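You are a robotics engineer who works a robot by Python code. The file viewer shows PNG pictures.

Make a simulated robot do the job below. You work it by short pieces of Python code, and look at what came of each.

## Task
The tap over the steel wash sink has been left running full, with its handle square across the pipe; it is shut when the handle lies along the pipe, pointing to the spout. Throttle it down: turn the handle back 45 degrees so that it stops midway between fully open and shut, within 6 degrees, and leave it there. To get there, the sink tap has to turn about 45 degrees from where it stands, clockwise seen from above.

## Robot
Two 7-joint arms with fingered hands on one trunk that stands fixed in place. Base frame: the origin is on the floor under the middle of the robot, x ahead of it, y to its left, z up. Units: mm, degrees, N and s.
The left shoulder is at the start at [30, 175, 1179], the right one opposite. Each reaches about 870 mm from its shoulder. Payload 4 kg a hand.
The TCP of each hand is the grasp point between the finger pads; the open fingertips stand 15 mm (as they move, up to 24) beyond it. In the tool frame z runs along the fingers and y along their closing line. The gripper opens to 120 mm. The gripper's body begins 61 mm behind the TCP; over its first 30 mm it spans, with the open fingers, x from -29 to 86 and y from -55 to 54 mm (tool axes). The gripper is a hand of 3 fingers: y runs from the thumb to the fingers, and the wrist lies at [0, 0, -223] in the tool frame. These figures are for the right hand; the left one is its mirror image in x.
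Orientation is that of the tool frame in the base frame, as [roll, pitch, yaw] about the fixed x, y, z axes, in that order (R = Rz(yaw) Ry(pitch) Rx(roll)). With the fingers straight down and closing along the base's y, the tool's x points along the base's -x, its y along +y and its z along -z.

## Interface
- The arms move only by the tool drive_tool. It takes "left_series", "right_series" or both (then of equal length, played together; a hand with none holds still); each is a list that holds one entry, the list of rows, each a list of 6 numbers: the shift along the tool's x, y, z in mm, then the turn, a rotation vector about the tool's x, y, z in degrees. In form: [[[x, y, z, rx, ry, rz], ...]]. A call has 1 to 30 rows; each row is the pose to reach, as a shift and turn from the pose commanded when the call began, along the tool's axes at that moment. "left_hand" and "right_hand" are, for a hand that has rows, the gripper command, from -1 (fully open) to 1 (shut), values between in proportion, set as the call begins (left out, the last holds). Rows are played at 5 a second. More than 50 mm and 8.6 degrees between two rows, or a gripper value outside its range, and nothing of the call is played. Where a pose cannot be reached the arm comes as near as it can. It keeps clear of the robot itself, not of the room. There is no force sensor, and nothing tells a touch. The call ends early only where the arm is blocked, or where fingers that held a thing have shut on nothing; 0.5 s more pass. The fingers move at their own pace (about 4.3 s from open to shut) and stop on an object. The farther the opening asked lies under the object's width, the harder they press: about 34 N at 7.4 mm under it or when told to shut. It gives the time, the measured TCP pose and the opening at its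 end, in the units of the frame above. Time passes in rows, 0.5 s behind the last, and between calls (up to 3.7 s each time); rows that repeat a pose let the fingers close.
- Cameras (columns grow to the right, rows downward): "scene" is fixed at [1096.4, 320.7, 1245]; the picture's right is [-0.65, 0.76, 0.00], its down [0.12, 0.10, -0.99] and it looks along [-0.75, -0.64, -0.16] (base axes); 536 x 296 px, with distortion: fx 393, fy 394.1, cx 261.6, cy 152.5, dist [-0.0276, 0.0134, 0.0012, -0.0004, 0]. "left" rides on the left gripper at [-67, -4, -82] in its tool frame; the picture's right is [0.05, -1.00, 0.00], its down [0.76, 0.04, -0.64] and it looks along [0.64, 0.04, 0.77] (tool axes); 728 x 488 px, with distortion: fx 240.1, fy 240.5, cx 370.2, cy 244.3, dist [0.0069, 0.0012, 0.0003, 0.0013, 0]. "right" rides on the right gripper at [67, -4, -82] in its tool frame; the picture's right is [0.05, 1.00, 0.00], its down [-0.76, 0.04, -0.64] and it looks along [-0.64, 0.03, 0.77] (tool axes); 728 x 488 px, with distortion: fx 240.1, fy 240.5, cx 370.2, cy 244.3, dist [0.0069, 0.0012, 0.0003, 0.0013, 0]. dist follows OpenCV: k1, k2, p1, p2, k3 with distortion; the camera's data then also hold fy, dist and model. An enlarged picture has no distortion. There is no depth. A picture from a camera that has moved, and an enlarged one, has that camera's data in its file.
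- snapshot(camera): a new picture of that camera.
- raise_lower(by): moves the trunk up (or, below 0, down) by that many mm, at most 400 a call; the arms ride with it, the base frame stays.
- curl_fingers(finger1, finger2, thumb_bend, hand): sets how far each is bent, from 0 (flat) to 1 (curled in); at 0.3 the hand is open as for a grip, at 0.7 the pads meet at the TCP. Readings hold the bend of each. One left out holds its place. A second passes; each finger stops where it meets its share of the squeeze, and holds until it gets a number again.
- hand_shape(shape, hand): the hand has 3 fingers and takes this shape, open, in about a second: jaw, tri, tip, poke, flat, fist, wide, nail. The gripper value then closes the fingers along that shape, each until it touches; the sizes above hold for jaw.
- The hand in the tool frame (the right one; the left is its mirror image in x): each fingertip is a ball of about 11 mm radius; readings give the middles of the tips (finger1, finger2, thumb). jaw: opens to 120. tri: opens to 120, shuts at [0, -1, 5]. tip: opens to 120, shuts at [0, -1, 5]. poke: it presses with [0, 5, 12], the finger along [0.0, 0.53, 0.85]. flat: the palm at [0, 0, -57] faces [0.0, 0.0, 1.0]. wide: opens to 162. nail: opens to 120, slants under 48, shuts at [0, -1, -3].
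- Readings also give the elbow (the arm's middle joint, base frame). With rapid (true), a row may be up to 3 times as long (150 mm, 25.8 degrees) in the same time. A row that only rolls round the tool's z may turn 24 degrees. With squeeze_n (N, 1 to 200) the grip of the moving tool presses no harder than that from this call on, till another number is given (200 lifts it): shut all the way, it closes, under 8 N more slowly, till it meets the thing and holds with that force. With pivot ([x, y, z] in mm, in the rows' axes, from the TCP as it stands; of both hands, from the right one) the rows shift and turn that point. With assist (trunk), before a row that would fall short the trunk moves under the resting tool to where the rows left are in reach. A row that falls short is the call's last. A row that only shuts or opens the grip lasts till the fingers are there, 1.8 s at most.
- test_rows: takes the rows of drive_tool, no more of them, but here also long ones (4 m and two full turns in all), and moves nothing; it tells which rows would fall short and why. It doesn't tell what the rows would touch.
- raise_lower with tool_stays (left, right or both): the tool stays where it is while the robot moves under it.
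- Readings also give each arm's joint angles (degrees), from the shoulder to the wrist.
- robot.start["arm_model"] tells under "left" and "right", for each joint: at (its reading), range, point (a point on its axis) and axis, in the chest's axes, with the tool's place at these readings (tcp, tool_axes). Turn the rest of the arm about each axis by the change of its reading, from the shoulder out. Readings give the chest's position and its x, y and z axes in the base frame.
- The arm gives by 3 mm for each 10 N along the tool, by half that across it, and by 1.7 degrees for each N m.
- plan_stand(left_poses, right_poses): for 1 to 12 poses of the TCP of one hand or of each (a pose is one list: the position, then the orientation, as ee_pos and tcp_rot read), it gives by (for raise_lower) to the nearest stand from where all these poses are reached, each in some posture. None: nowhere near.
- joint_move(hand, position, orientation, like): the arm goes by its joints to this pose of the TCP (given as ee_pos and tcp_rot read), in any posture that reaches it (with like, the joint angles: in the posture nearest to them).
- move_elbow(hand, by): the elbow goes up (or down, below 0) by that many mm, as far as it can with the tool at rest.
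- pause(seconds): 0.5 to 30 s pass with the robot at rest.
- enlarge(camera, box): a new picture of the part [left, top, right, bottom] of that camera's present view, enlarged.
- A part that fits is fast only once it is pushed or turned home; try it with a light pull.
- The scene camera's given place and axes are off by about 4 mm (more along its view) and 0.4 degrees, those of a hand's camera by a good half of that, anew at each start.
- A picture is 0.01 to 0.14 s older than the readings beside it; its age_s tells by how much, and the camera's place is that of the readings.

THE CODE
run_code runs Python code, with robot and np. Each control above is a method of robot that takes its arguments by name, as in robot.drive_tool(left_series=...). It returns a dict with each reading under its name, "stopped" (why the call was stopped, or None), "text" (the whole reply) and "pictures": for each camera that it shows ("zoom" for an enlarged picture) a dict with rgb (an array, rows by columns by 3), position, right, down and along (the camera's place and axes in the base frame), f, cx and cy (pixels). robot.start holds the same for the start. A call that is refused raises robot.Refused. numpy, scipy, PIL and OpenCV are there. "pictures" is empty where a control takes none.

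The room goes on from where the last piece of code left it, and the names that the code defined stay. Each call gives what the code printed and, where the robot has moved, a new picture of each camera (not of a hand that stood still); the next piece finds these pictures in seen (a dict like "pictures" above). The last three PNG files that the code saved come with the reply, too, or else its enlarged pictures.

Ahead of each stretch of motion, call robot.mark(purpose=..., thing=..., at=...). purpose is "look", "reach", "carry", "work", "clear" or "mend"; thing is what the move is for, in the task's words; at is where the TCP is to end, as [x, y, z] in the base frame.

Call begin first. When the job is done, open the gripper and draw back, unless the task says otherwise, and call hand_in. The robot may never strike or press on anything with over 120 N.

Request:
begin()

```text
The code runs in /workdir/runs/start0.
time: 0.0
left_ee_pos: [512.0, 58.3, 1144.7]
left_tcp_rot: [-180.0, 0.1, 180.0]
left_opening: 120.0
left_shape: jaw
left_bend: [0.3, 0.3, 0.3]
left_fingertips: [[-14.7, 71.2, 5.4], [14.5, 70.8, 4.7], [-0.1, -72.1, 3.3]]
left_joint angles: [-21.4, 35.9, -2.2, 81.5, -18.6, 70.5, 117.0]
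left_elbow: [242.3, 183.0, 1442.1]
right_ee_pos: [423.8, -295.1, 1180.2]
right_tcp_rot: [-180.0, -0.1, 179.9]
right_opening: 120.0
right_shape: jaw
right_bend: [0.3, 0.3, 0.3]
right_fingertips: [[15.4, 69.6, 5.5], [-15.2, 69.6, 4.7], [0.0, -72.0, 3.0]]
right_joint angles: [8.9, 10.1, 4.1, 99.8, -22.1, 69.8, -87.1]
right_elbow: [123.5, -296.6, 1478.0]
trunk travel left (down, up): [-240.0, 300.0]
chest position: [-0.3, -0.0, 1179.0]
chest axes: [[1.0, -0.0002, -0.0004], [0.0002, 1.0, 0.0], [0.0004, 0.0, 1.0]]
at 0 s; pictures: scene, right, left
```

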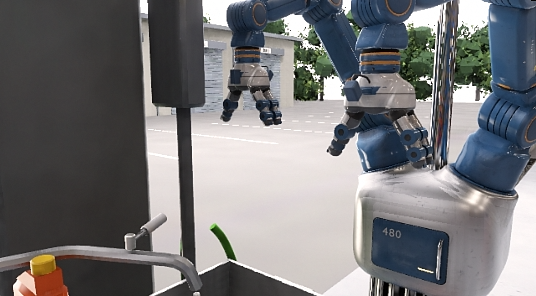

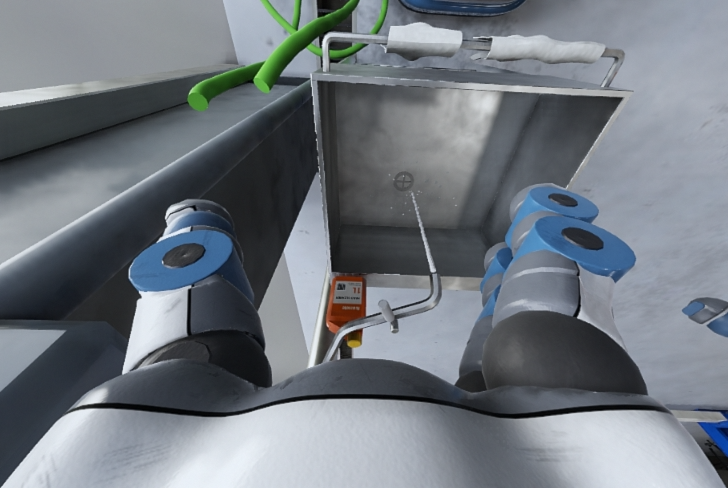

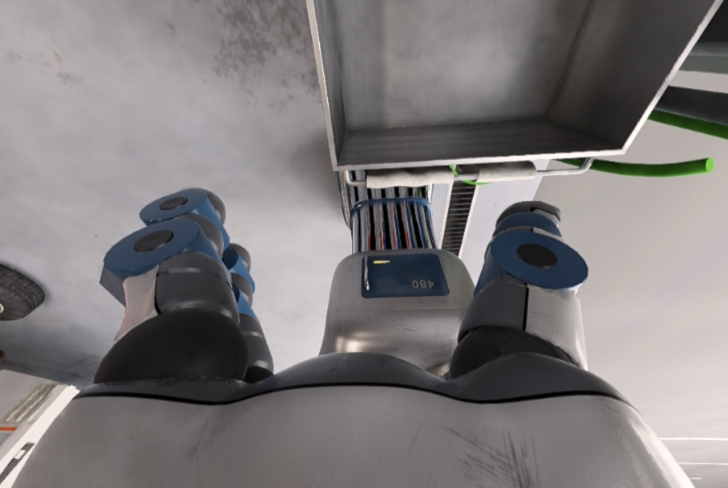

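```python
from PIL import Image
import json
S=robot.start
for k,v in S.items():
    if k not in('pictures','text'): print(k,v)
for c,p in S['pictures'].items():
    print(c,{k:v for k,v in p.items() if k!='rgb'})
z1=robot.enlarge(camera='scene',box=[100,195,220,296])
z2=robot.enlarge(camera='right',box=[330,260,460,360])
for n,z in(('z1',z1),('z2',z2)):
    p=z['pictures']['zoom']; print({k:v for k,v in p.items() if k!='rgb'},p['rgb'].shape)
    Image.fromarray(p['rgb']).save(n+'.png')
```

```text
stopped None
time 0.0
left_ee_pos [512.0, 58.3, 1144.7]
left_tcp_rot [-180.0, 0.1, 180.0]
left_opening 120.0
left_shape jaw
left_bend [0.3, 0.3, 0.3]
left_fingertips [[-14.7, 71.2, 5.4], [14.5, 70.8, 4.7], [-0.1, -72.1, 3.3]]
left_joint angles [-21.4, 35.9, -2.2, 81.5, -18.6, 70.5, 117.0]
left_elbow [242.3, 183.0, 1442.1]
right_ee_pos [423.8, -295.1, 1180.2]
right_tcp_rot [-180.0, -0.1, 179.9]
right_opening 120.0
right_shape jaw
right_bend [0.3, 0.3, 0.3]
right_fingertips [[15.4, 69.6, 5.5], [-15.2, 69.6, 4.7], [0.0, -72.0, 3.0]]
right_joint angles [8.9, 10.1, 4.1, 99.8, -22.1, 69.8, -87.1]
right_elbow [123.5, -296.6, 1478.0]
trunk travel left (down, up) [-240.0, 300.0]
chest position [-0.3, -0.0, 1179.0]
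chest axes [[1.0, -0.0002, -0.0004], [0.0002, 1.0, 0.0], [0.0004, 0.0, 1.0]]
arm_model {'left': {'at': [-21.42, 35.95, -2.23, 81.53, -18.65, 70.47, 117.04], 'range': [[-129.0, 129.0], [-84.0, 118.0], [-147.0, 147.0], [2.0, 147.0], [-164.0, 164.0], [-115.0, 115.0], [-172.0, 172.0]], 'point': [[29.6, 120.2, -150.1], [29.6, 175.0, 0.2], [84.1, 182.6, 83.5], [239.0, 184.4, 261.2], [336.9, 147.3, 260.5], [512.3, 57.8, 190.7], [512.3, 57.8, 120.7]], 'axis': [[-0.0003, 0.3429, 0.9394], [0.3654, 0.8745, -0.3191], [-0.5462, -0.0762, -0.8342], [0.3357, 0.8925, -0.3013], [-0.8395, 0.4286, 0.334], [0.4547, 0.8906, 0.0001], [-0.0004, 0.0001, 1.0]], 'slides': [False, False, False, False, False, False, False], 'tcp': [512.3, 57.8, -31.8], 'tool_axes': [[-1.0, 0.0002, -0.0004], [0.0002, 1.0, -0.0001], [0.0004, -0.0001, -1.0]]}, 'right': {'at': [8.89, 10.08, 4.15, 99.8, -22.11, 69.84, -87.15], 'range': [[-129.0, 129.0], [-84.0, 118.0], [-147.0, 147.0], [2.0, 147.0], [-164.0, 164.0], [-115.0, 115.0], [-172.0, 172.0]], 'point': [[29.6, -120.1, -150.1], [29.6, -175.0, 0.2], [46.8, -211.2, 91.6], [122.4, -296.4, 298.1], [226.7, -304.8, 295.5], [422.6, -295.1, 223.6], [422.6, -295.1, 153.6]], 'axis': [[0.0003, 0.3429, -0.9394], [0.1545, 0.9281, 0.3388], [0.1727, -0.363, 0.9157], [0.0837, 0.9317, 0.3536], [0.9377, 0.0464, -0.3443], [-0.0494, 0.9988, 0.0001], [0.0004, 0.0002, -1.0]], 'slides': [False, False, False, False, False, False, False], 'tcp': [422.7, -295.0, 1.0], 'tool_axes': [[-1.0, 0.0003, -0.0004], [0.0003, 1.0, 0.0002], [0.0004, 0.0002, -1.0]]}}
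scene {'position': array([1096.4,  320.7, 1245. ]), 'right': array([-0.6501,  0.7598,  0.    ]), 'down': array([ 0.1209,  0.1034, -0.9873]), 'along': array([-0.7502, -0.6418, -0.1591]), 'f': 393.0, 'cx': 261.6, 'cy': 152.5, 'fy': 394.1, 'dist': array([-0.0276,  0.0134,  0.0012, -0.0004,  0.    ]), 'model': 'radial', 'age_s': 0.036}
right {'position': array([ 356. , -298.3, 1260.3]), 'right': array([-0.0556,  0.9985, -0.    ]), 'down': array([0.7648, 0.0426, 0.6428]), 'along': array([ 0.6419,  0.0357, -0.766 ]), 'f': 240.1, 'cx': 370.2, 'cy': 244.3, 'fy': 240.5, 'dist': array([0.0069, 0.0012, 0.0003, 0.0013, 0.    ]), 'model': 'radial', 'age_s': 0.043}
left {'position': array([ 579.9,   52.5, 1228. ]), 'right': array([-5.390e-02, -9.985e-01,  3.000e-04]), 'down': array([-0.7644,  0.0414,  0.6434]), 'along': array([-0.6425,  0.0344, -0.7655]), 'f': 240.1, 'cx': 370.2, 'cy': 244.3, 'fy': 240.5, 'dist': array([0.0069, 0.0012, 0.0003, 0.0013, 0.    ]), 'model': 'radial', 'age_s': 0.034}
{'position': array([1096.4,  320.7, 1245. ]), 'right': array([-0.6501,  0.7598,  0.    ]), 'down': array([ 0.1209,  0.1034, -0.9873]), 'along': array([-0.7502, -0.6418, -0.1591]), 'f': 1137.4, 'cx': 563.3, 'cy': -122.8, 'age_s': 0.036} (294, 536, 3)
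{'position': array([ 356. , -298.3, 1260.3]), 'right': array([-0.0556,  0.9985, -0.    ]), 'down': array([0.7648, 0.0426, 0.6428]), 'along': array([ 0.6419,  0.0357, -0.766 ]), 'f': 1169.6, 'cx': 243.8, 'cy': -76.4, 'age_s': 0.043} (485, 728, 3)
at 0 s; pictures: z1.png, z2.png
```

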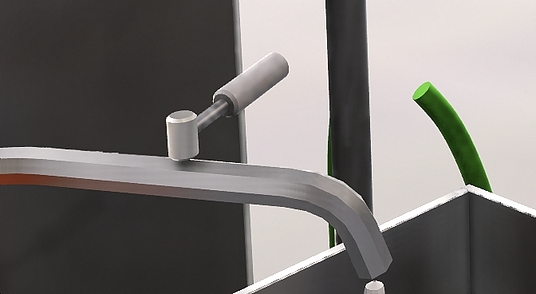

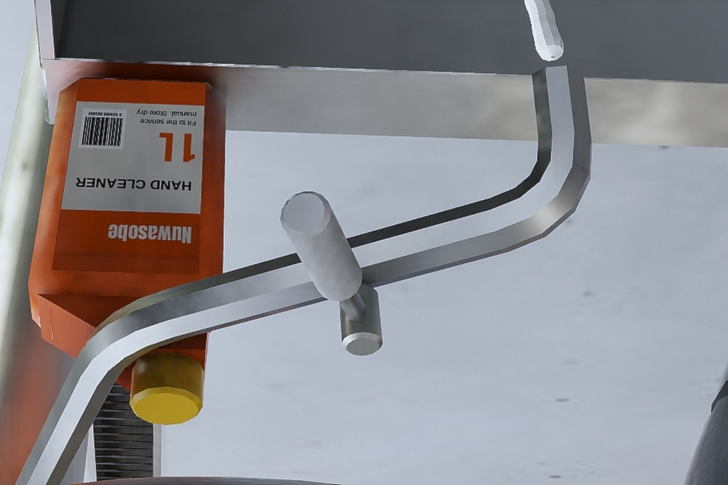

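```python
def ray(p,u,v):
    d=p['along']+p['right']*(u-p['cx'])/p['f']+p['down']*(v-p['cy'])/p.get('fy',p['f'])
    return np.array(p['position'],float),d/np.linalg.norm(d)
def tri(*rs):
    A=np.zeros((3,3));b=np.zeros(3)
    for o,d in rs:
        M=np.eye(3)-np.outer(d,d);A+=M;b+=M@o
    x=np.linalg.solve(A,b)
    return x,[np.linalg.norm(np.cross(x-o,d)) for o,d in rs]
def proj(p,X):
    d=np.array(X,float)-p['position']
    return np.array([p['cx']+p['f']*(d@p['right'])/(d@p['along']),p['cy']+p.get('fy',p['f'])*(d@p['down'])/(d@p['along'])])
P1=z1['pictures']['zoom'];P2=z2['pictures']['zoom']
for n,a,b in [('hubtop',(181,115),(362,345)),('tip',(279,64),(304,212)),('spout',(374,273),(556,70)),('gripstart',(225,101),(339,279))]:
    print(n,tri(ray(P1,*a),ray(P2,*b)))
z3=robot.enlarge(camera='scene',box=[105,205,190,255])
z4=robot.enlarge(camera='right',box=[350,285,430,345])
z5=robot.enlarge(camera='scene',box=[0,160,240,296])
for n,z in(('z3',z3),('z4',z4),('z5',z5)):
    p=z['pictures']['zoom']; print({k:v for k,v in p.items() if k!='rgb'},p['rgb'].shape)
    Image.fromarray(p['rgb']).resize((p['rgb'].shape[1]*2,p['rgb'].shape[0]*2),Image.LANCZOS).save(n+'.png')
```

```text
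hubtop (array([ 777.53040245, -228.8556286 , 1014.44722498]), [np.float64(1.2519119836859085), np.float64(1.2519119836860135)])
tip (array([ 691.0718537 , -259.46937456, 1015.36784822]), [np.float64(1.0314369018006204), np.float64(1.031436901800642)])
spout (array([ 712.10580432, -147.41054366,  923.13418438]), [np.float64(0.6515345438556256), np.float64(0.6515345438557074)])
gripstart (array([ 741.21714221, -241.79407765, 1009.07046593]), [np.float64(1.5706734685943564), np.float64(1.5706734685943793)])
{'position': array([1096.4,  320.7, 1245. ]), 'right': array([-0.6501,  0.7598,  0.    ]), 'down': array([ 0.1209,  0.1034, -0.9873]), 'along': array([-0.7502, -0.6418, -0.1591]), 'f': 2297.5, 'cx': 937.4, 'cy': -306.4, 'age_s': 0.036} (294, 536, 3)
{'position': array([ 356. , -298.3, 1260.3]), 'right': array([-0.0556,  0.9985, -0.    ]), 'down': array([0.7648, 0.0426, 0.6428]), 'along': array([ 0.6419,  0.0357, -0.766 ]), 'f': 1945.7, 'cx': 203.9, 'cy': -328.7, 'age_s': 0.043} (485, 728, 3)
{'position': array([1096.4,  320.7, 1245. ]), 'right': array([-0.6501,  0.7598,  0.    ]), 'down': array([ 0.1209,  0.1034, -0.9873]), 'along': array([-0.7502, -0.6418, -0.1591]), 'f': 841.9, 'cx': 574.0, 'cy': -15.7, 'age_s': 0.036} (294, 536, 3)
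at 0 s; pictures: z3.png, z4.png, z5.png
```

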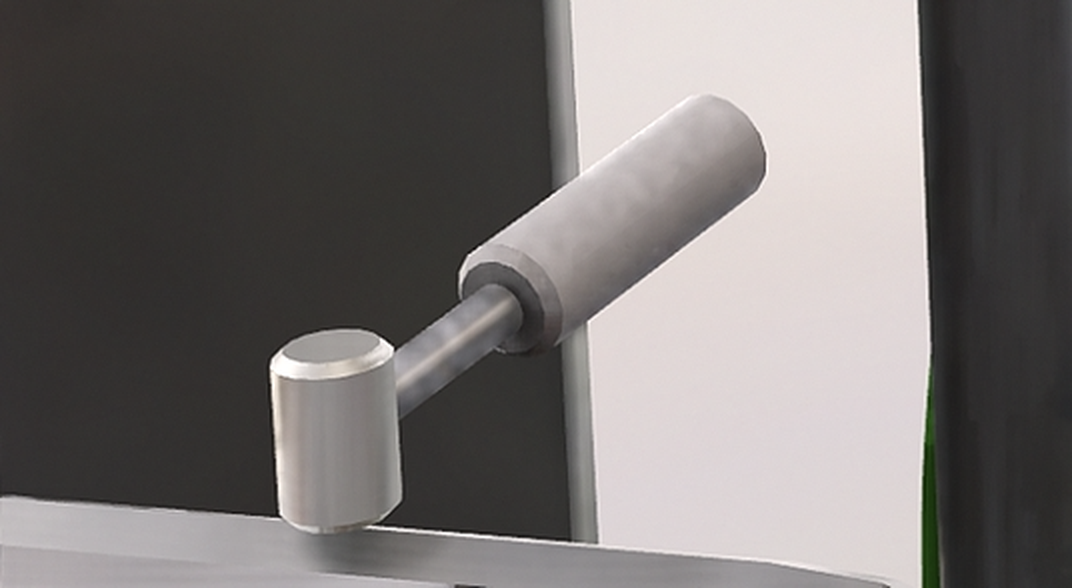

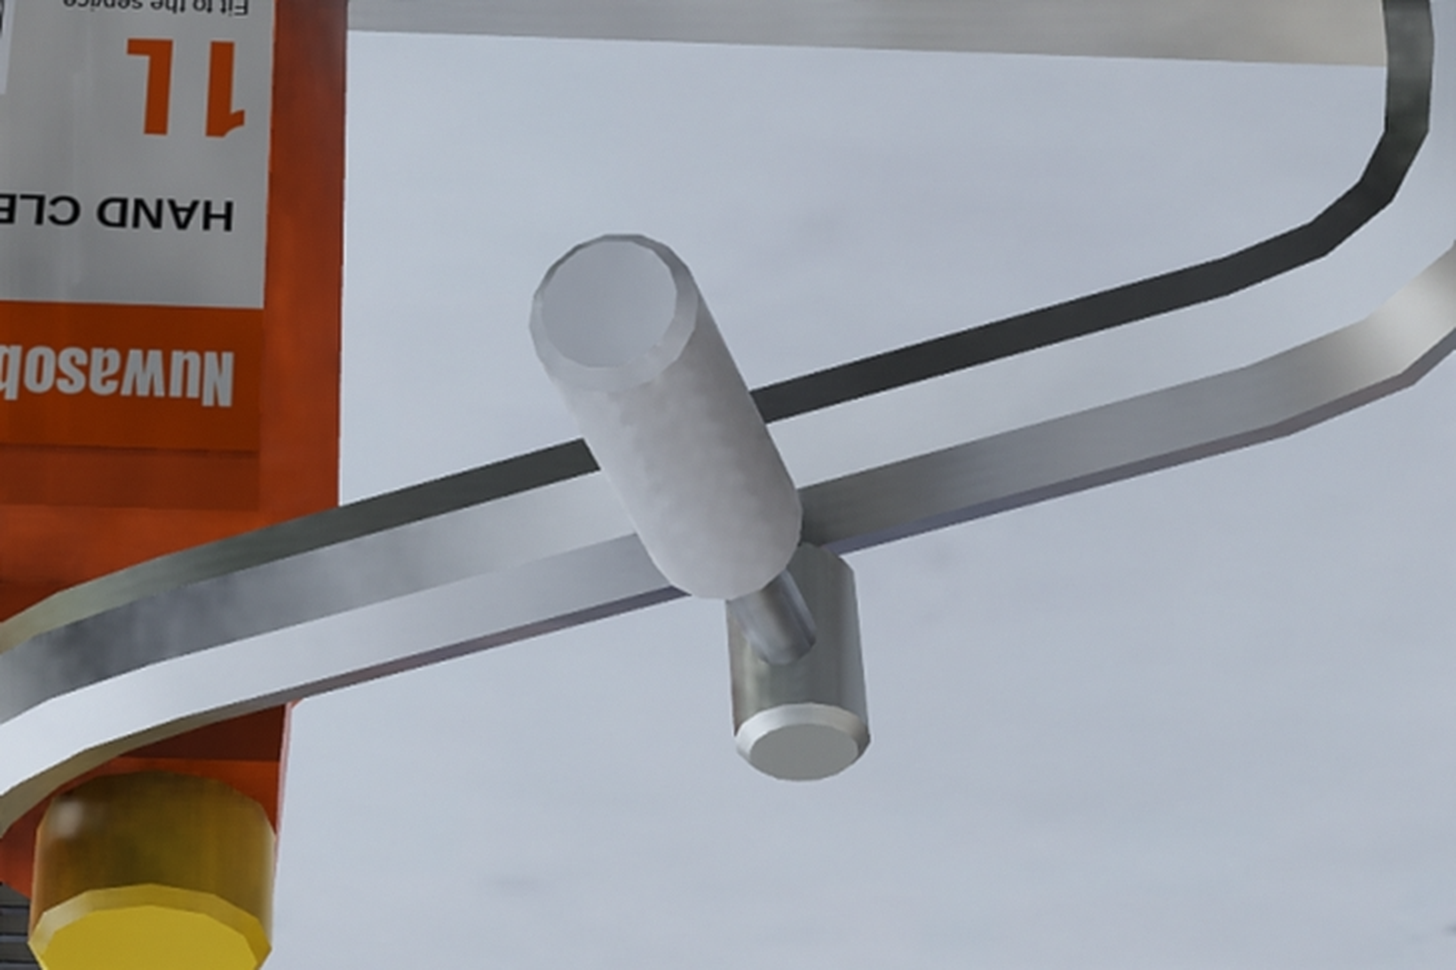

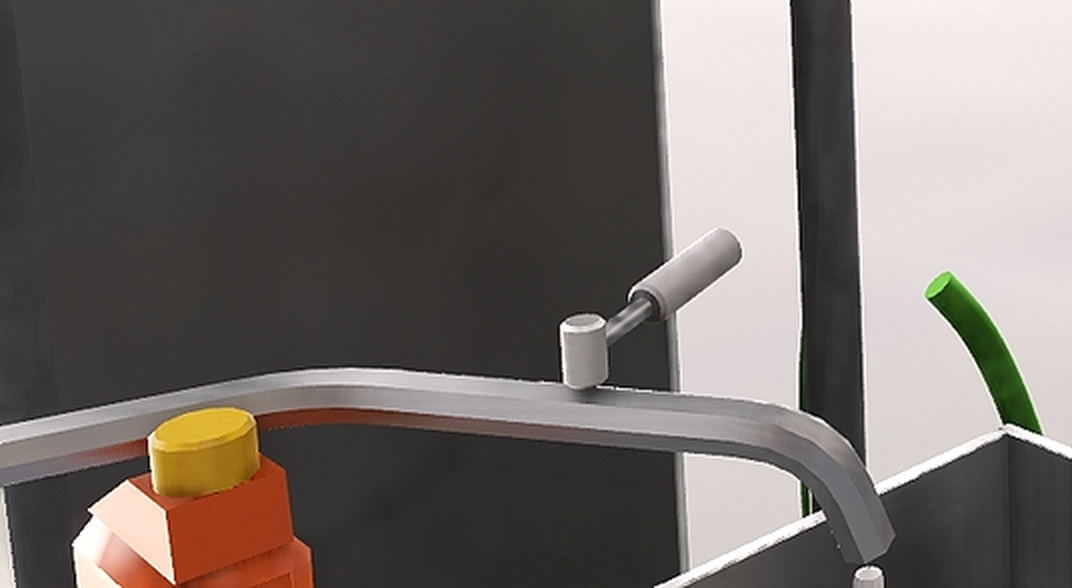

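```python
P3=z3['pictures']['zoom'];P4=z4['pictures']['zoom'];P5=z5['pictures']['zoom']
h=lambda u,v:((u+0.5)/2-0.5,(v+0.5)/2-0.5)
for n,a,b in [('hubtop',(333,346),(803,751)),('tip',(727,143),(609,303))]:
    print(n,tri(ray(P3,*h(*a)),ray(P4,*h(*b))))
def plane(p,a,b):
    o,d1=ray(p,*a);_,d2=ray(p,*b);n=np.cross(d1,d2);n/=np.linalg.norm(n);return o,n
def atz(r,z):
    o,d=r;return o+d*(z-o[2])/d[2]
# pipe silhouettes
o1,n1=plane(P5,h(420,373),h(740,398))
o1,n1b=plane(P5,h(420,425),h(720,453))
o2,n2=plane(P4,h(340,506),h(1200,262))
o2,n2b=plane(P4,h(310,698),h(1280,436))
for a in(n1,n1b):
  for b in (n2,n2b):
    d=np.cross(a,b);d/=np.linalg.norm(d);print(d,np.degrees(np.arctan2(d[1],d[0])))
for n in (n1,n1b,n2,n2b):
    d=np.cross(n,[0,0,1]);print('horiz',np.degrees(np.arctan2(d[1],d[0])))
# handle silhouettes
_,a1=plane(P3,h(480,246),h(685,99));_,a2=plane(P3,h(560,343),h(755,188))
_,b1=plane(P4,h(540,356),h(665,578));_,b2=plane(P4,h(695,283),h(798,492))
a=(a1+a2);b=(b1+b2);d=np.cross(a,b);d/=np.linalg.norm(d);print('handle',d,np.degrees(np.arctan2(d[1],d[0])),np.degrees(np.arcsin(d[2])))
# hub axis
_,a1=plane(P3,h(271,370),h(279,512));_,a2=plane(P3,h(395,350),h(403,495))
_,b1=plane(P4,h(726,605),h(735,740));_,b2=plane(P4,h(854,572),h(871,738))
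a=(a1+a2);b=(b1+b2);d=np.cross(a,b);d/=np.linalg.norm(d);print('hub',d)
print('cap',tri(ray(P5,*h(203,427)),ray(P2,166,406)))
print('sinkcorner',tri(ray(P5,*h(1003,427)),ray(S['pictures']['right'],312,73)))
Image.fromarray(S['pictures']['right']['rgb']).resize((1456,976),Image.LANCZOS).save('r.png')
Image.fromarray(S['pictures']['scene']['rgb']).resize((1608,888),Image.LANCZOS).save('s.png')
```

```text
hubtop (array([ 777.5151548 , -228.60317836, 1014.9957553 ]), [np.float64(1.030297608114954), np.float64(1.0302976081151114)])
tip (array([ 691.12883811, -259.39144909, 1015.32342701]), [np.float64(0.985307759852878), np.float64(0.9853077598527727)])
[ 0.49545608 -0.86862222 -0.00432448] -60.29986498540488
[ 0.49681018 -0.86785175 -0.00360418] -60.210600260631864
[ 4.89549126e-01 -8.71975431e-01  7.07914609e-04] -60.68904067538256
[ 0.49052094 -0.87142847  0.0012734 ] -60.625146473209426
horiz -59.7639628754988
horiz -60.76902836539404
horiz -60.63429546662089
horiz -60.516921204190936
handle [-0.93269839 -0.32963765  0.1463309 ] -160.5353883233732 8.414356394018327
hub [ 3.49308005e-04  1.43332398e-04 -9.99999929e-01]
cap (array([ 883.59581183, -306.00008731,  986.38266138]), [np.float64(1.0566343733427737), np.float64(1.0566343733425185)])
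sinkcorner (array([ 400.01905874, -390.60866139,  795.25500547]), [np.float64(3.026969791693533), np.float64(3.0269697916936282)])
at 0 s; pictures: r.png, s.png
```

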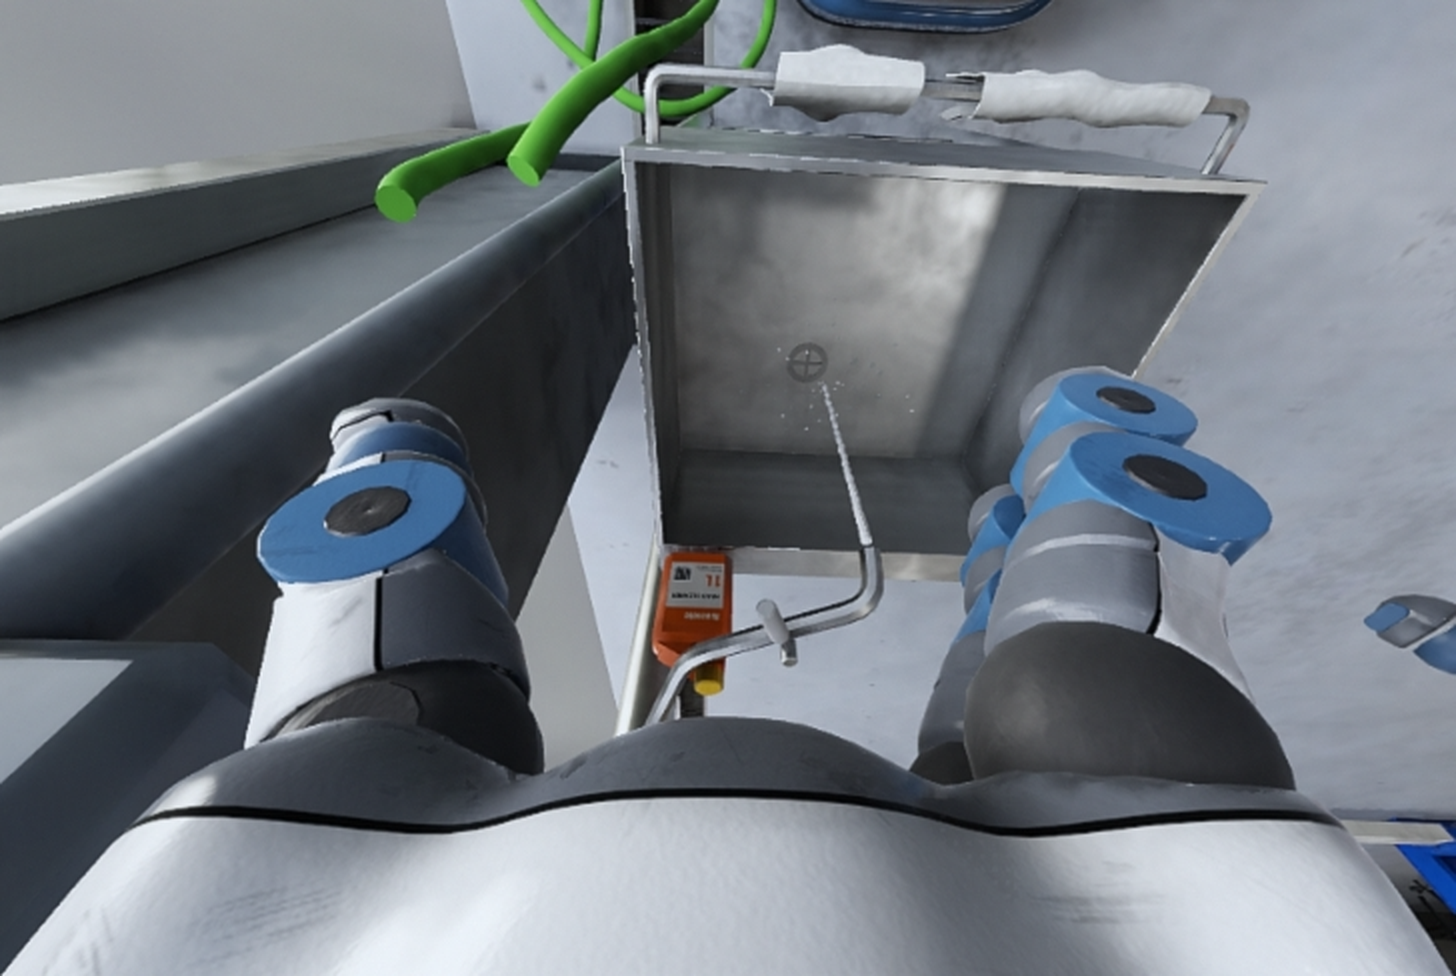

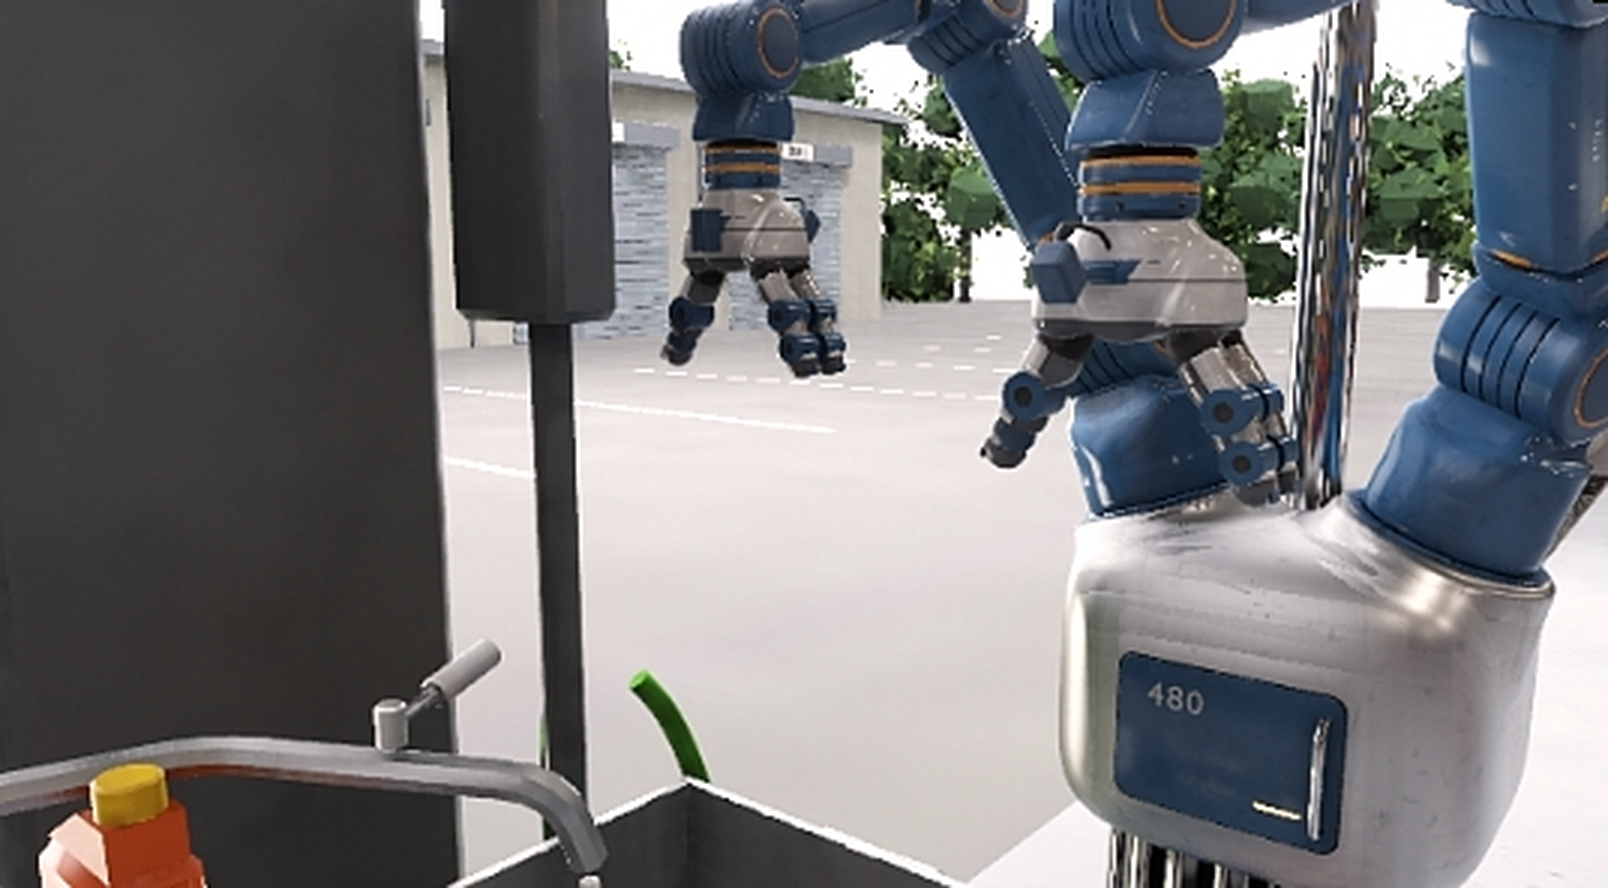

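```python
from scipy.spatial.transform import Rotation as Rot
na=(n1+n1b);na/=np.linalg.norm(na);nb=(n2+n2b);nb/=np.linalg.norm(nb)
d=np.cross(na,nb);d/=np.linalg.norm(d)
hub=np.array([777.5,-228.6,1015.])
x=np.linalg.solve(np.array([na,nb,d]),np.array([na@o1,nb@o2,d@hub]));print('pipe pt nearest hub',x,d)
for (u,v) in [(300,40),(250,120),(560,315)]:
    pass
def Rtool(hd,tilt):
    # hd: handle heading (hub->tip). tool x along handle heading, z down, tilted so fingers lean toward the hub
    a=np.radians(hd);t=np.radians(tilt)
    e=np.array([np.cos(a),np.sin(a),0]);up=np.array([0,0,1.])
    z=-up*np.cos(t)-e*np.sin(t); x=e*np.cos(t)-up*np.sin(t); y=np.cross(z,x)
    return np.column_stack([x,y,z])
def pose(p,R): return list(map(float,p))+list(map(float,Rot.from_matrix(R).as_euler('xyz',degrees=True)))
def gp(hd,r=64,z=1012):
    a=np.radians(hd);return np.array([hub[0]+r*np.cos(a),hub[1]+r*np.sin(a),z])
for tilt in (-8,0,15,30):
    r=robot.plan_stand(right_poses=[pose(gp(hd),Rtool(hd,tilt)) for hd in(199.5,177,154.5)]+[pose(gp(hd,z=1090),Rtool(hd,tilt)) for hd in(199.5,154.5)])
    print(tilt,r['text'])
z6=robot.enlarge(camera='right',box=[290,250,460,380]);Image.fromarray(z6['pictures']['zoom']['rgb']).resize((1456,970),Image.LANCZOS).save('z6.png')
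```

```text
pipe pt nearest hub [ 775.75114036 -229.52865342  977.92770085] [ 0.4930511  -0.86999912 -0.00146604]
-8 by: None
0 by: None
15 by: None
30 by: 0.0
at 0 s; pictures: scene, z6.png
```

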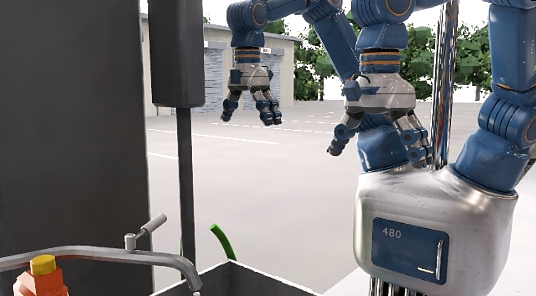

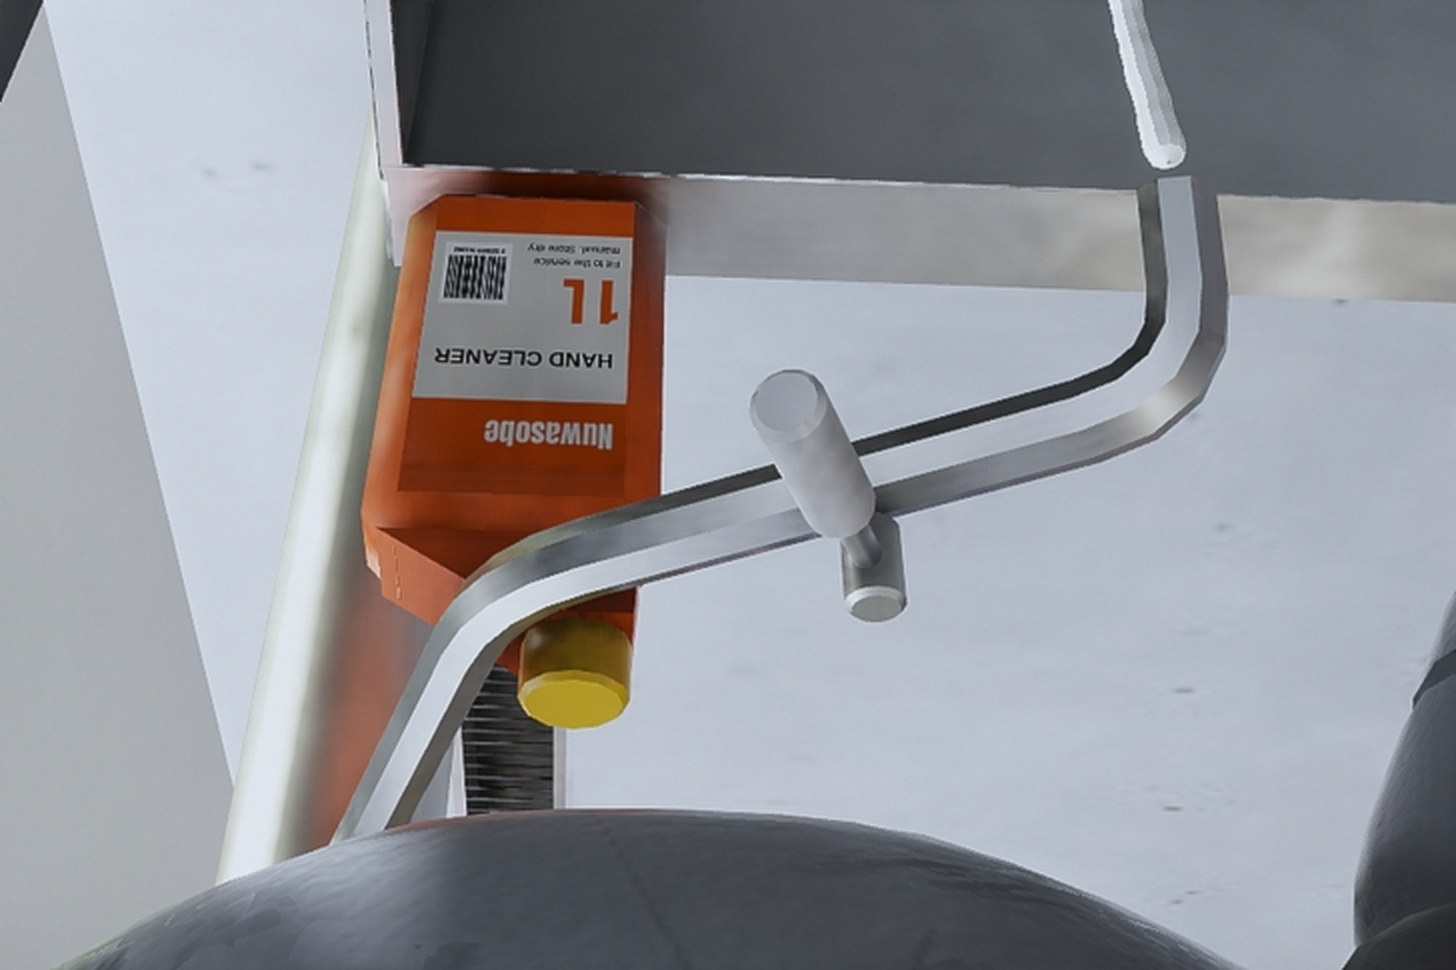

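```python
import cv2
def rayd(p,u,v):
    K=np.array([[p['f'],0,p['cx']],[0,p.get('fy',p['f']),p['cy']],[0,0,1]])
    x,y=cv2.undistortPoints(np.array([[[u,v]]],float),K,np.array(p.get('dist',np.zeros(5)),float))[0,0]
    d=p['along']+p['right']*x+p['down']*y
    return np.array(p['position'],float),d/np.linalg.norm(d)
SC=S['pictures']['scene'];RC=S['pictures']['right']
def vert(r1,r2):
    A=np.column_stack([r1[1][:2],-r2[1][:2]]);t=np.linalg.solve(A,(r2[0]-r1[0])[:2]);return r1[0]+t[0]*r1[1],r2[0]+t[1]*r2[1]
print('conduit',vert(rayd(SC,184,110),rayd(RC,100,232)))
print('box corner a',vert(rayd(SC,204.7,105.7),rayd(RC,93,322)))
print('box corner b',vert(rayd(SC,188,107),rayd(RC,130,350)))
for y in(-400,-420,-440):
    o,d=rayd(SC,153,103);print('box far end',o+d*(y-o[1])/d[1]); o,d=rayd(SC,188,107);print('  mid',o+d*(y-o[1])/d[1]);o,d=rayd(SC,204.7,105.7);print('  near',o+d*(y-o[1])/d[1])

def Rof(rpy): return Rot.from_euler('xyz',rpy,degrees=True).as_matrix()
def rows_from(p0,R0,poses):
    return [[float(v) for v in list(R0.T@(p-p0))+list(Rot.from_matrix(R0.T@R).as_rotvec(degrees=True))] for p,R in poses]
p0=np.array(S['right_ee_pos']);R0=Rof(S['right_tcp_rot'])
def approach(tilt,n=14,back=55):
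    Rg=Rtool(199.5,tilt);g=gp(199.5,66,1011.5);pre=g-Rg[:,2]*back
    c1=p0+np.array([110,25,0]);c2=pre-Rg[:,2]*70
    rv=Rot.from_matrix(R0.T@Rg).as_rotvec()
    out=[]
    for i in range(1,n+1):
        t=i/n;s=t*t*(3-2*t)
        p=(1-s)**3*p0+3*s*(1-s)**2*c1+3*s*s*(1-s)*c2+s**3*pre
        out.append((p,R0@Rot.from_rotvec(rv*min(1,s*1.15)).as_matrix()))
    return out,g,Rg
for tilt in(20,23,26,30):
    ap,g,Rg=approach(tilt)
    ps=ap+[(g,Rg)]+[(gp(hd,66,1011.5),Rtool(hd,tilt)) for hd in np.linspace(199.5,152,7)[1:]]
    ps.append((ps[-1][0]-ps[-1][1][:,2]*100,ps[-1][1]))
    print(tilt,robot.test_rows(right_series=[rows_from(p0,R0,ps)])['text'])
```

```text
conduit (array([ 465.84038027, -477.23643742, 1192.93164355]), array([ 465.84038027, -477.23643742, 1128.34502529]))
box corner a (array([ 454.19109021, -411.42668973, 1205.06725137]), array([ 454.19109021, -411.42668973, 1202.36883964]))
box corner b (array([ 494.97905742, -424.89764772, 1202.9636168 ]), array([ 494.97905742, -424.89764772, 1194.78457657]))
box far end [ 608.85511962 -400.         1216.12435738]
  mid [ 515.0622307  -400.         1204.36733241]
  near [ 464.21438544 -400.         1205.69050296]
box far end [ 595.32536021 -420.         1215.32303526]
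  mid [ 498.92964379 -420.         1203.23974347]
  near [ 446.67073025 -420.         1204.59963306]
box far end [ 581.79560079 -440.         1214.52171314]
  mid [ 482.79705688 -440.         1202.11215452]
  near [ 429.12707507 -440.         1203.50876315]
20 every row is in reach
right fingertips at the last pose, as now bent (base frame): [[710.0, -113.0, 1095.0], [735.0, -127.0, 1106.0], [656.0, -245.0, 1102.0]]
23 every row is in reach
right fingertips at the last pose, as now bent (base frame): [[706.0, -111.0, 1093.0], [731.0, -124.0, 1105.0], [651.0, -243.0, 1100.0]]
26 every row is in reach
right fingertips at the last pose, as now bent (base frame): [[703.0, -109.0, 1090.0], [726.0, -122.0, 1103.0], [647.0, -241.0, 1098.0]]
30 every row is in reach
right fingertips at the last pose, as now bent (base frame): [[698.0, -107.0, 1086.0], [721.0, -119.0, 1101.0], [642.0, -238.0, 1095.0]]
at 0 s; pictures: scene
```

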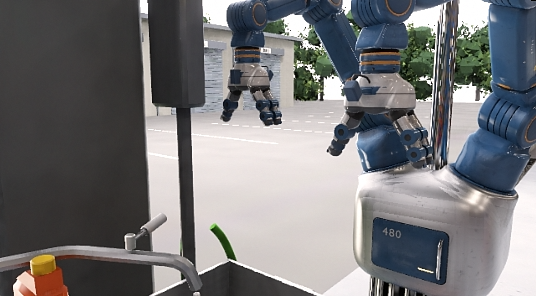

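```python
TILT=23
ap,g,Rg=approach(TILT,n=14,back=50)
rows=rows_from(p0,R0,ap)
print(np.round(np.linalg.norm(np.diff(np.array([[0]*6]+rows)[:,:3],axis=0),axis=1),1))
robot.mark(purpose='reach',thing='sink tap handle',at=[float(v) for v in g])
r=robot.drive_tool(right_series=[rows],right_hand=0.0)
cmd=ap[-1]
print(r['text']);print(pose(*cmd))
```

```text
[ 4.9 14.  21.8 28.4 33.3 36.1 36.7 34.9 31.1 26.  20.3 14.5  8.9  3.1]
time: 3.8
left_ee_pos: [511.8, 58.2, 1144.7]
left_tcp_rot: [-180.0, 0.0, 180.0]
left_opening: 120.0
left_shape: jaw
left_bend: [0.3, 0.3, 0.3]
left_fingertips: [[-14.7, 71.2, 5.4], [14.5, 70.8, 4.7], [-0.1, -72.1, 3.3]]
left_joint angles: [-21.4, 35.9, -2.2, 81.6, -18.6, 70.5, 117.1]
left_elbow: [242.0, 183.2, 1439.2]
right_ee_pos: [695.6, -256.9, 1058.0]
right_tcp_rot: [-179.9, 22.9, -160.6]
right_opening: 59.9
right_shape: jaw
right_bend: [0.5, 0.5, 0.5]
right_fingertips: [[14.8, 40.5, 5.4], [-15.2, 39.7, 5.4], [0.1, -42.3, 2.6]]
right_joint angles: [12.3, 52.6, 11.2, 55.4, -22.5, 51.1, -109.6]
right_elbow: [311.7, -287.9, 1323.8]
right joints allow a turn about the tool's z of: [310.0, -70.0]
trunk travel left (down, up): [-240.0, 300.0]
chest position: [-0.2, -0.0, 1179.0]
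chest axes: [[1.0, -0.0002, -0.0005], [0.0002, 1.0, 0.0], [0.0005, 0.0, 1.0]]
[696.8696929091533, -257.15268924972247, 1057.525242672622, -180.0, 22.999999999999993, -160.5]
at 4 s; pictures: scene, right
```

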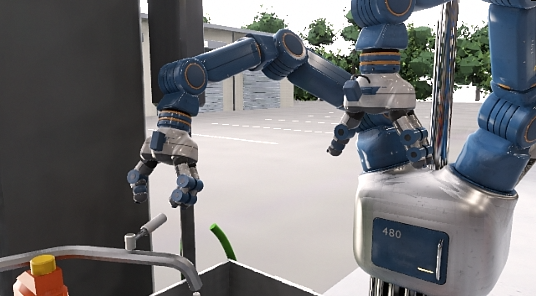

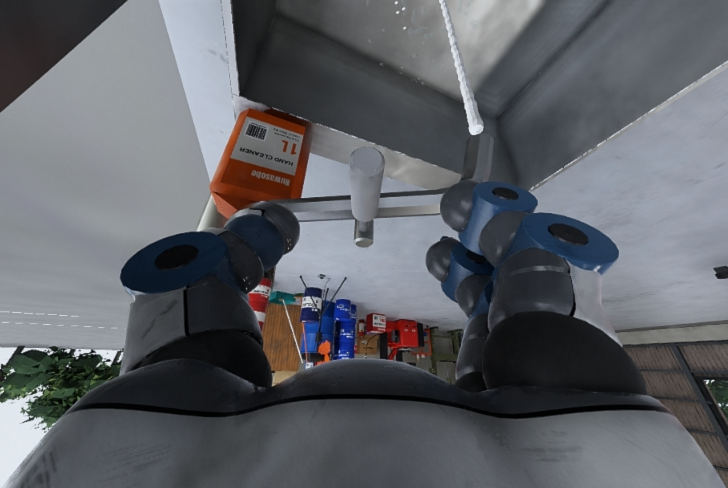

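```python
from PIL import ImageDraw
def show(z,name,pts=(),lines=(),s=2):
    p=z['pictures']['zoom'] if 'pictures' in z else z
    im=Image.fromarray(p['rgb']).resize((p['rgb'].shape[1]*s,p['rgb'].shape[0]*s),Image.LANCZOS);dr=ImageDraw.Draw(im)
    f=lambda X:tuple((proj(p,X)+0.5)*s-0.5)
    for X in pts:
        u,v=f(X);dr.line([u-6,v,u+6,v],fill='red');dr.line([u,v-6,u,v+6],fill='red')
    for a,b in lines: dr.line([f(a),f(b)],fill='lime')
    im.save(name+'.png');return p
tip0=np.array([691.1,-259.4,1015.3])
z7=robot.enlarge(camera='right',box=[270,130,460,260]);P7=show(z7,'z7',[hub,tip0],[(x-d*60,x+d*60)])
z8=robot.enlarge(camera='scene',box=[100,170,230,260])
pm=np.array(r['right_ee_pos']);Rm=Rof(r['right_tcp_rot'])
P8=show(z8,'z8',[hub,tip0]+[pm+Rm@np.array(t) for t in r['right_fingertips']])
```

```text
at 4 s; pictures: z7.png, z8.png
```

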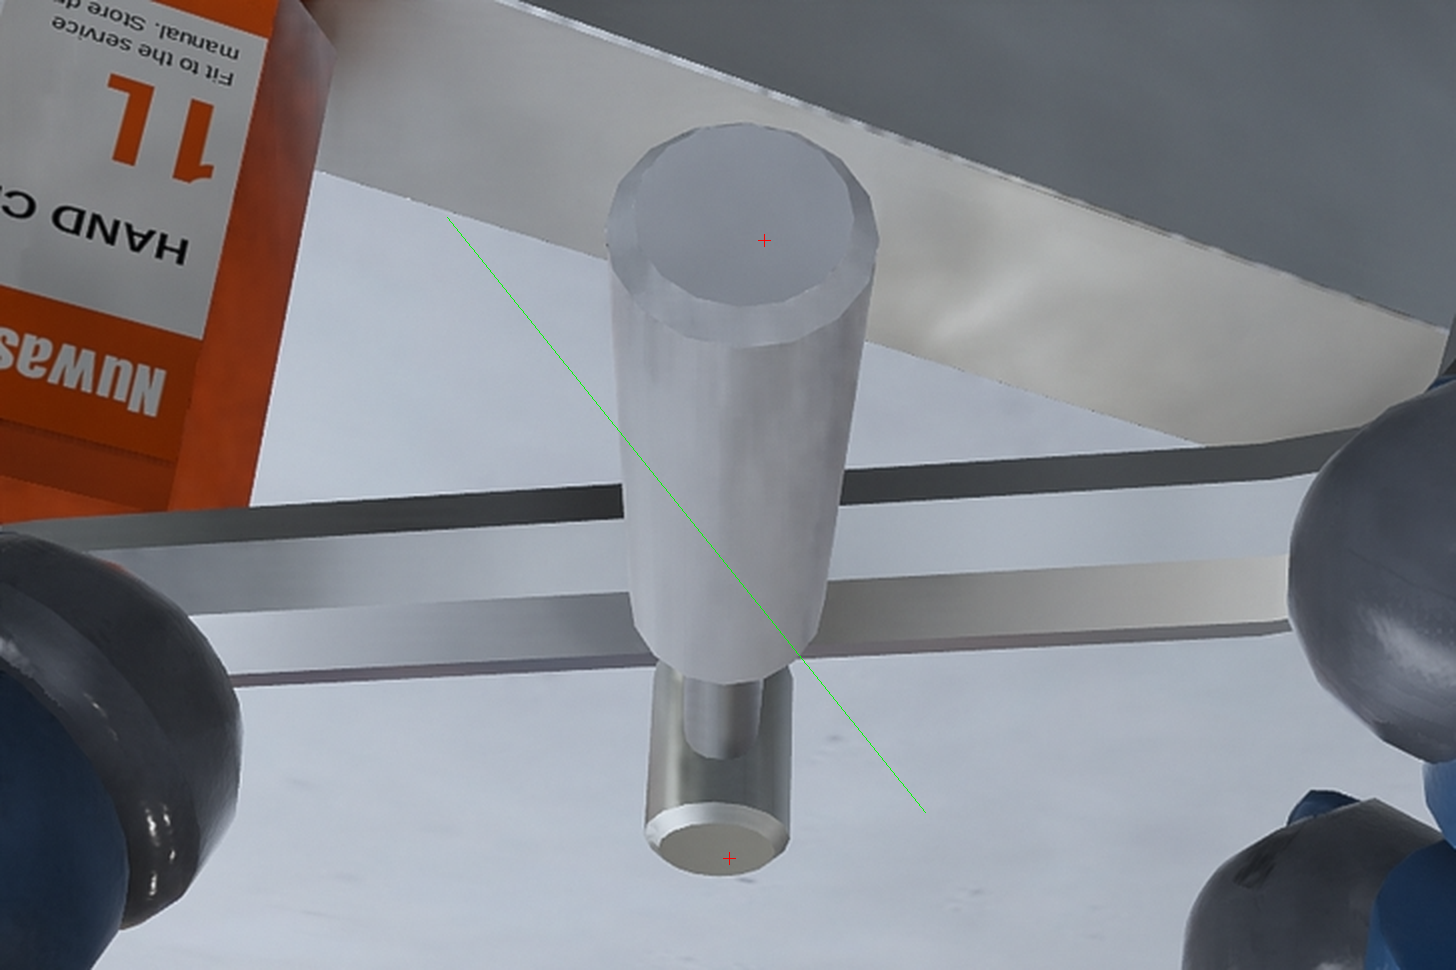

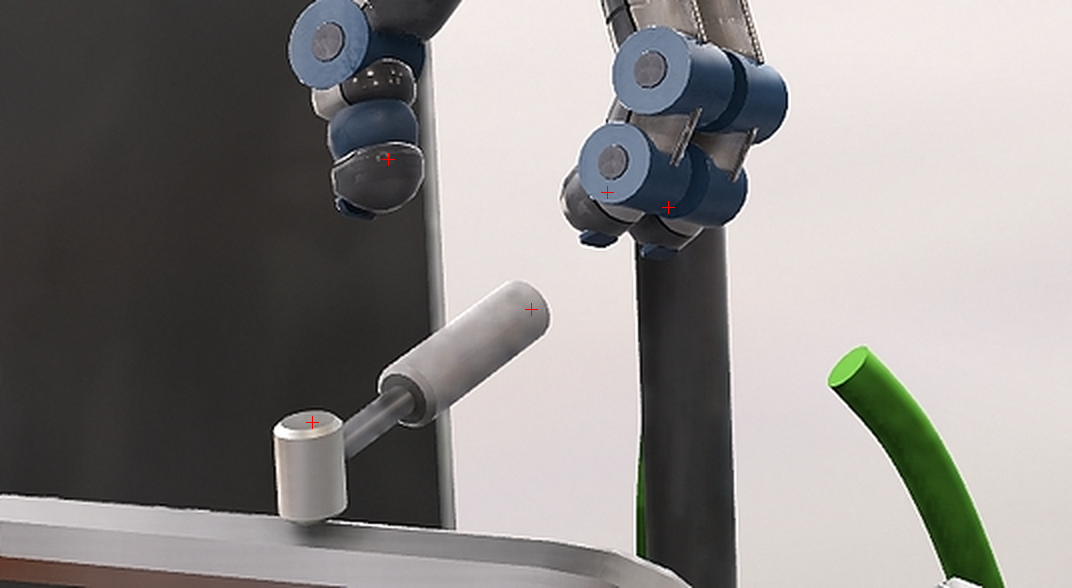

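```python
for n,a,b,c in [('hubtop',(333,346),(803,751),(717,850)),('tip',(727,143),(609,303),(744,214))]:
    print(n,'all',tri(ray(P3,*h(*a)),ray(P4,*h(*b)),ray(P7,*h(*c))))
    print(n,'hand',tri(ray(P4,*h(*b)),ray(P7,*h(*c))))
    print(n,'sc+close',tri(ray(P3,*h(*a)),ray(P7,*h(*c))))
for a,b in [((250,508),(1200,445)),((240,687),(1270,635)),((200,613),(1270,556))]:
    _,n=plane(P7,h(*a),h(*b));dd=np.cross(n,[0,0,1]);print('pipe horiz',np.degrees(np.arctan2(dd[1],dd[0])))
_,c1=plane(P7,h(608,260),h(634,620));_,c2=plane(P7,h(877,260),h(819,630))
_,a1=plane(P3,h(480,246),h(685,99));_,a2=plane(P3,h(560,343),h(755,188))
dd=np.cross(a1+a2,c1+c2);dd/=np.linalg.norm(dd);print('handle',np.degrees(np.arctan2(dd[1],dd[0])),np.degrees(np.arcsin(dd[2])))
z9=robot.enlarge(camera='right',box=[220,130,520,330]);P9=show(z9,'z9',[pm+Rm@np.array(t) for t in r['right_fingertips']])
```

```text
hubtop all (array([ 777.30298572, -229.37434783, 1014.69306657]), [np.float64(0.9179142473421563), np.float64(1.4261008477224675), np.float64(0.937329958996639)])
hubtop hand (array([ 788.40160785, -226.18995016, 1007.95750257]), [np.float64(0.2674907649963202), np.float64(0.26749076499664454)])
hubtop sc+close (array([ 776.92125806, -230.61794516, 1014.83102325]), [np.float64(0.30019282521042223), np.float64(0.300192825210778)])
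tip all (array([ 690.52688375, -260.30470895, 1014.98952532]), [np.float64(0.9513295013475239), np.float64(1.4854584313399946), np.float64(1.0838856858638497)])
tip hand (array([ 693.05586604, -259.3875613 , 1012.16215001]), [np.float64(1.1073112011224042), np.float64(1.107311201122504)])
tip sc+close (array([ 690.10515327, -261.58209357, 1015.04964763]), [np.float64(0.3785536468726132), np.float64(0.37855364687270454)])
pipe horiz -60.54896696548915
pipe horiz -60.85331808070546
pipe horiz -61.076974997168506
handle -160.37592782613197 8.295762333113613
at 4 s; pictures: z9.png
```

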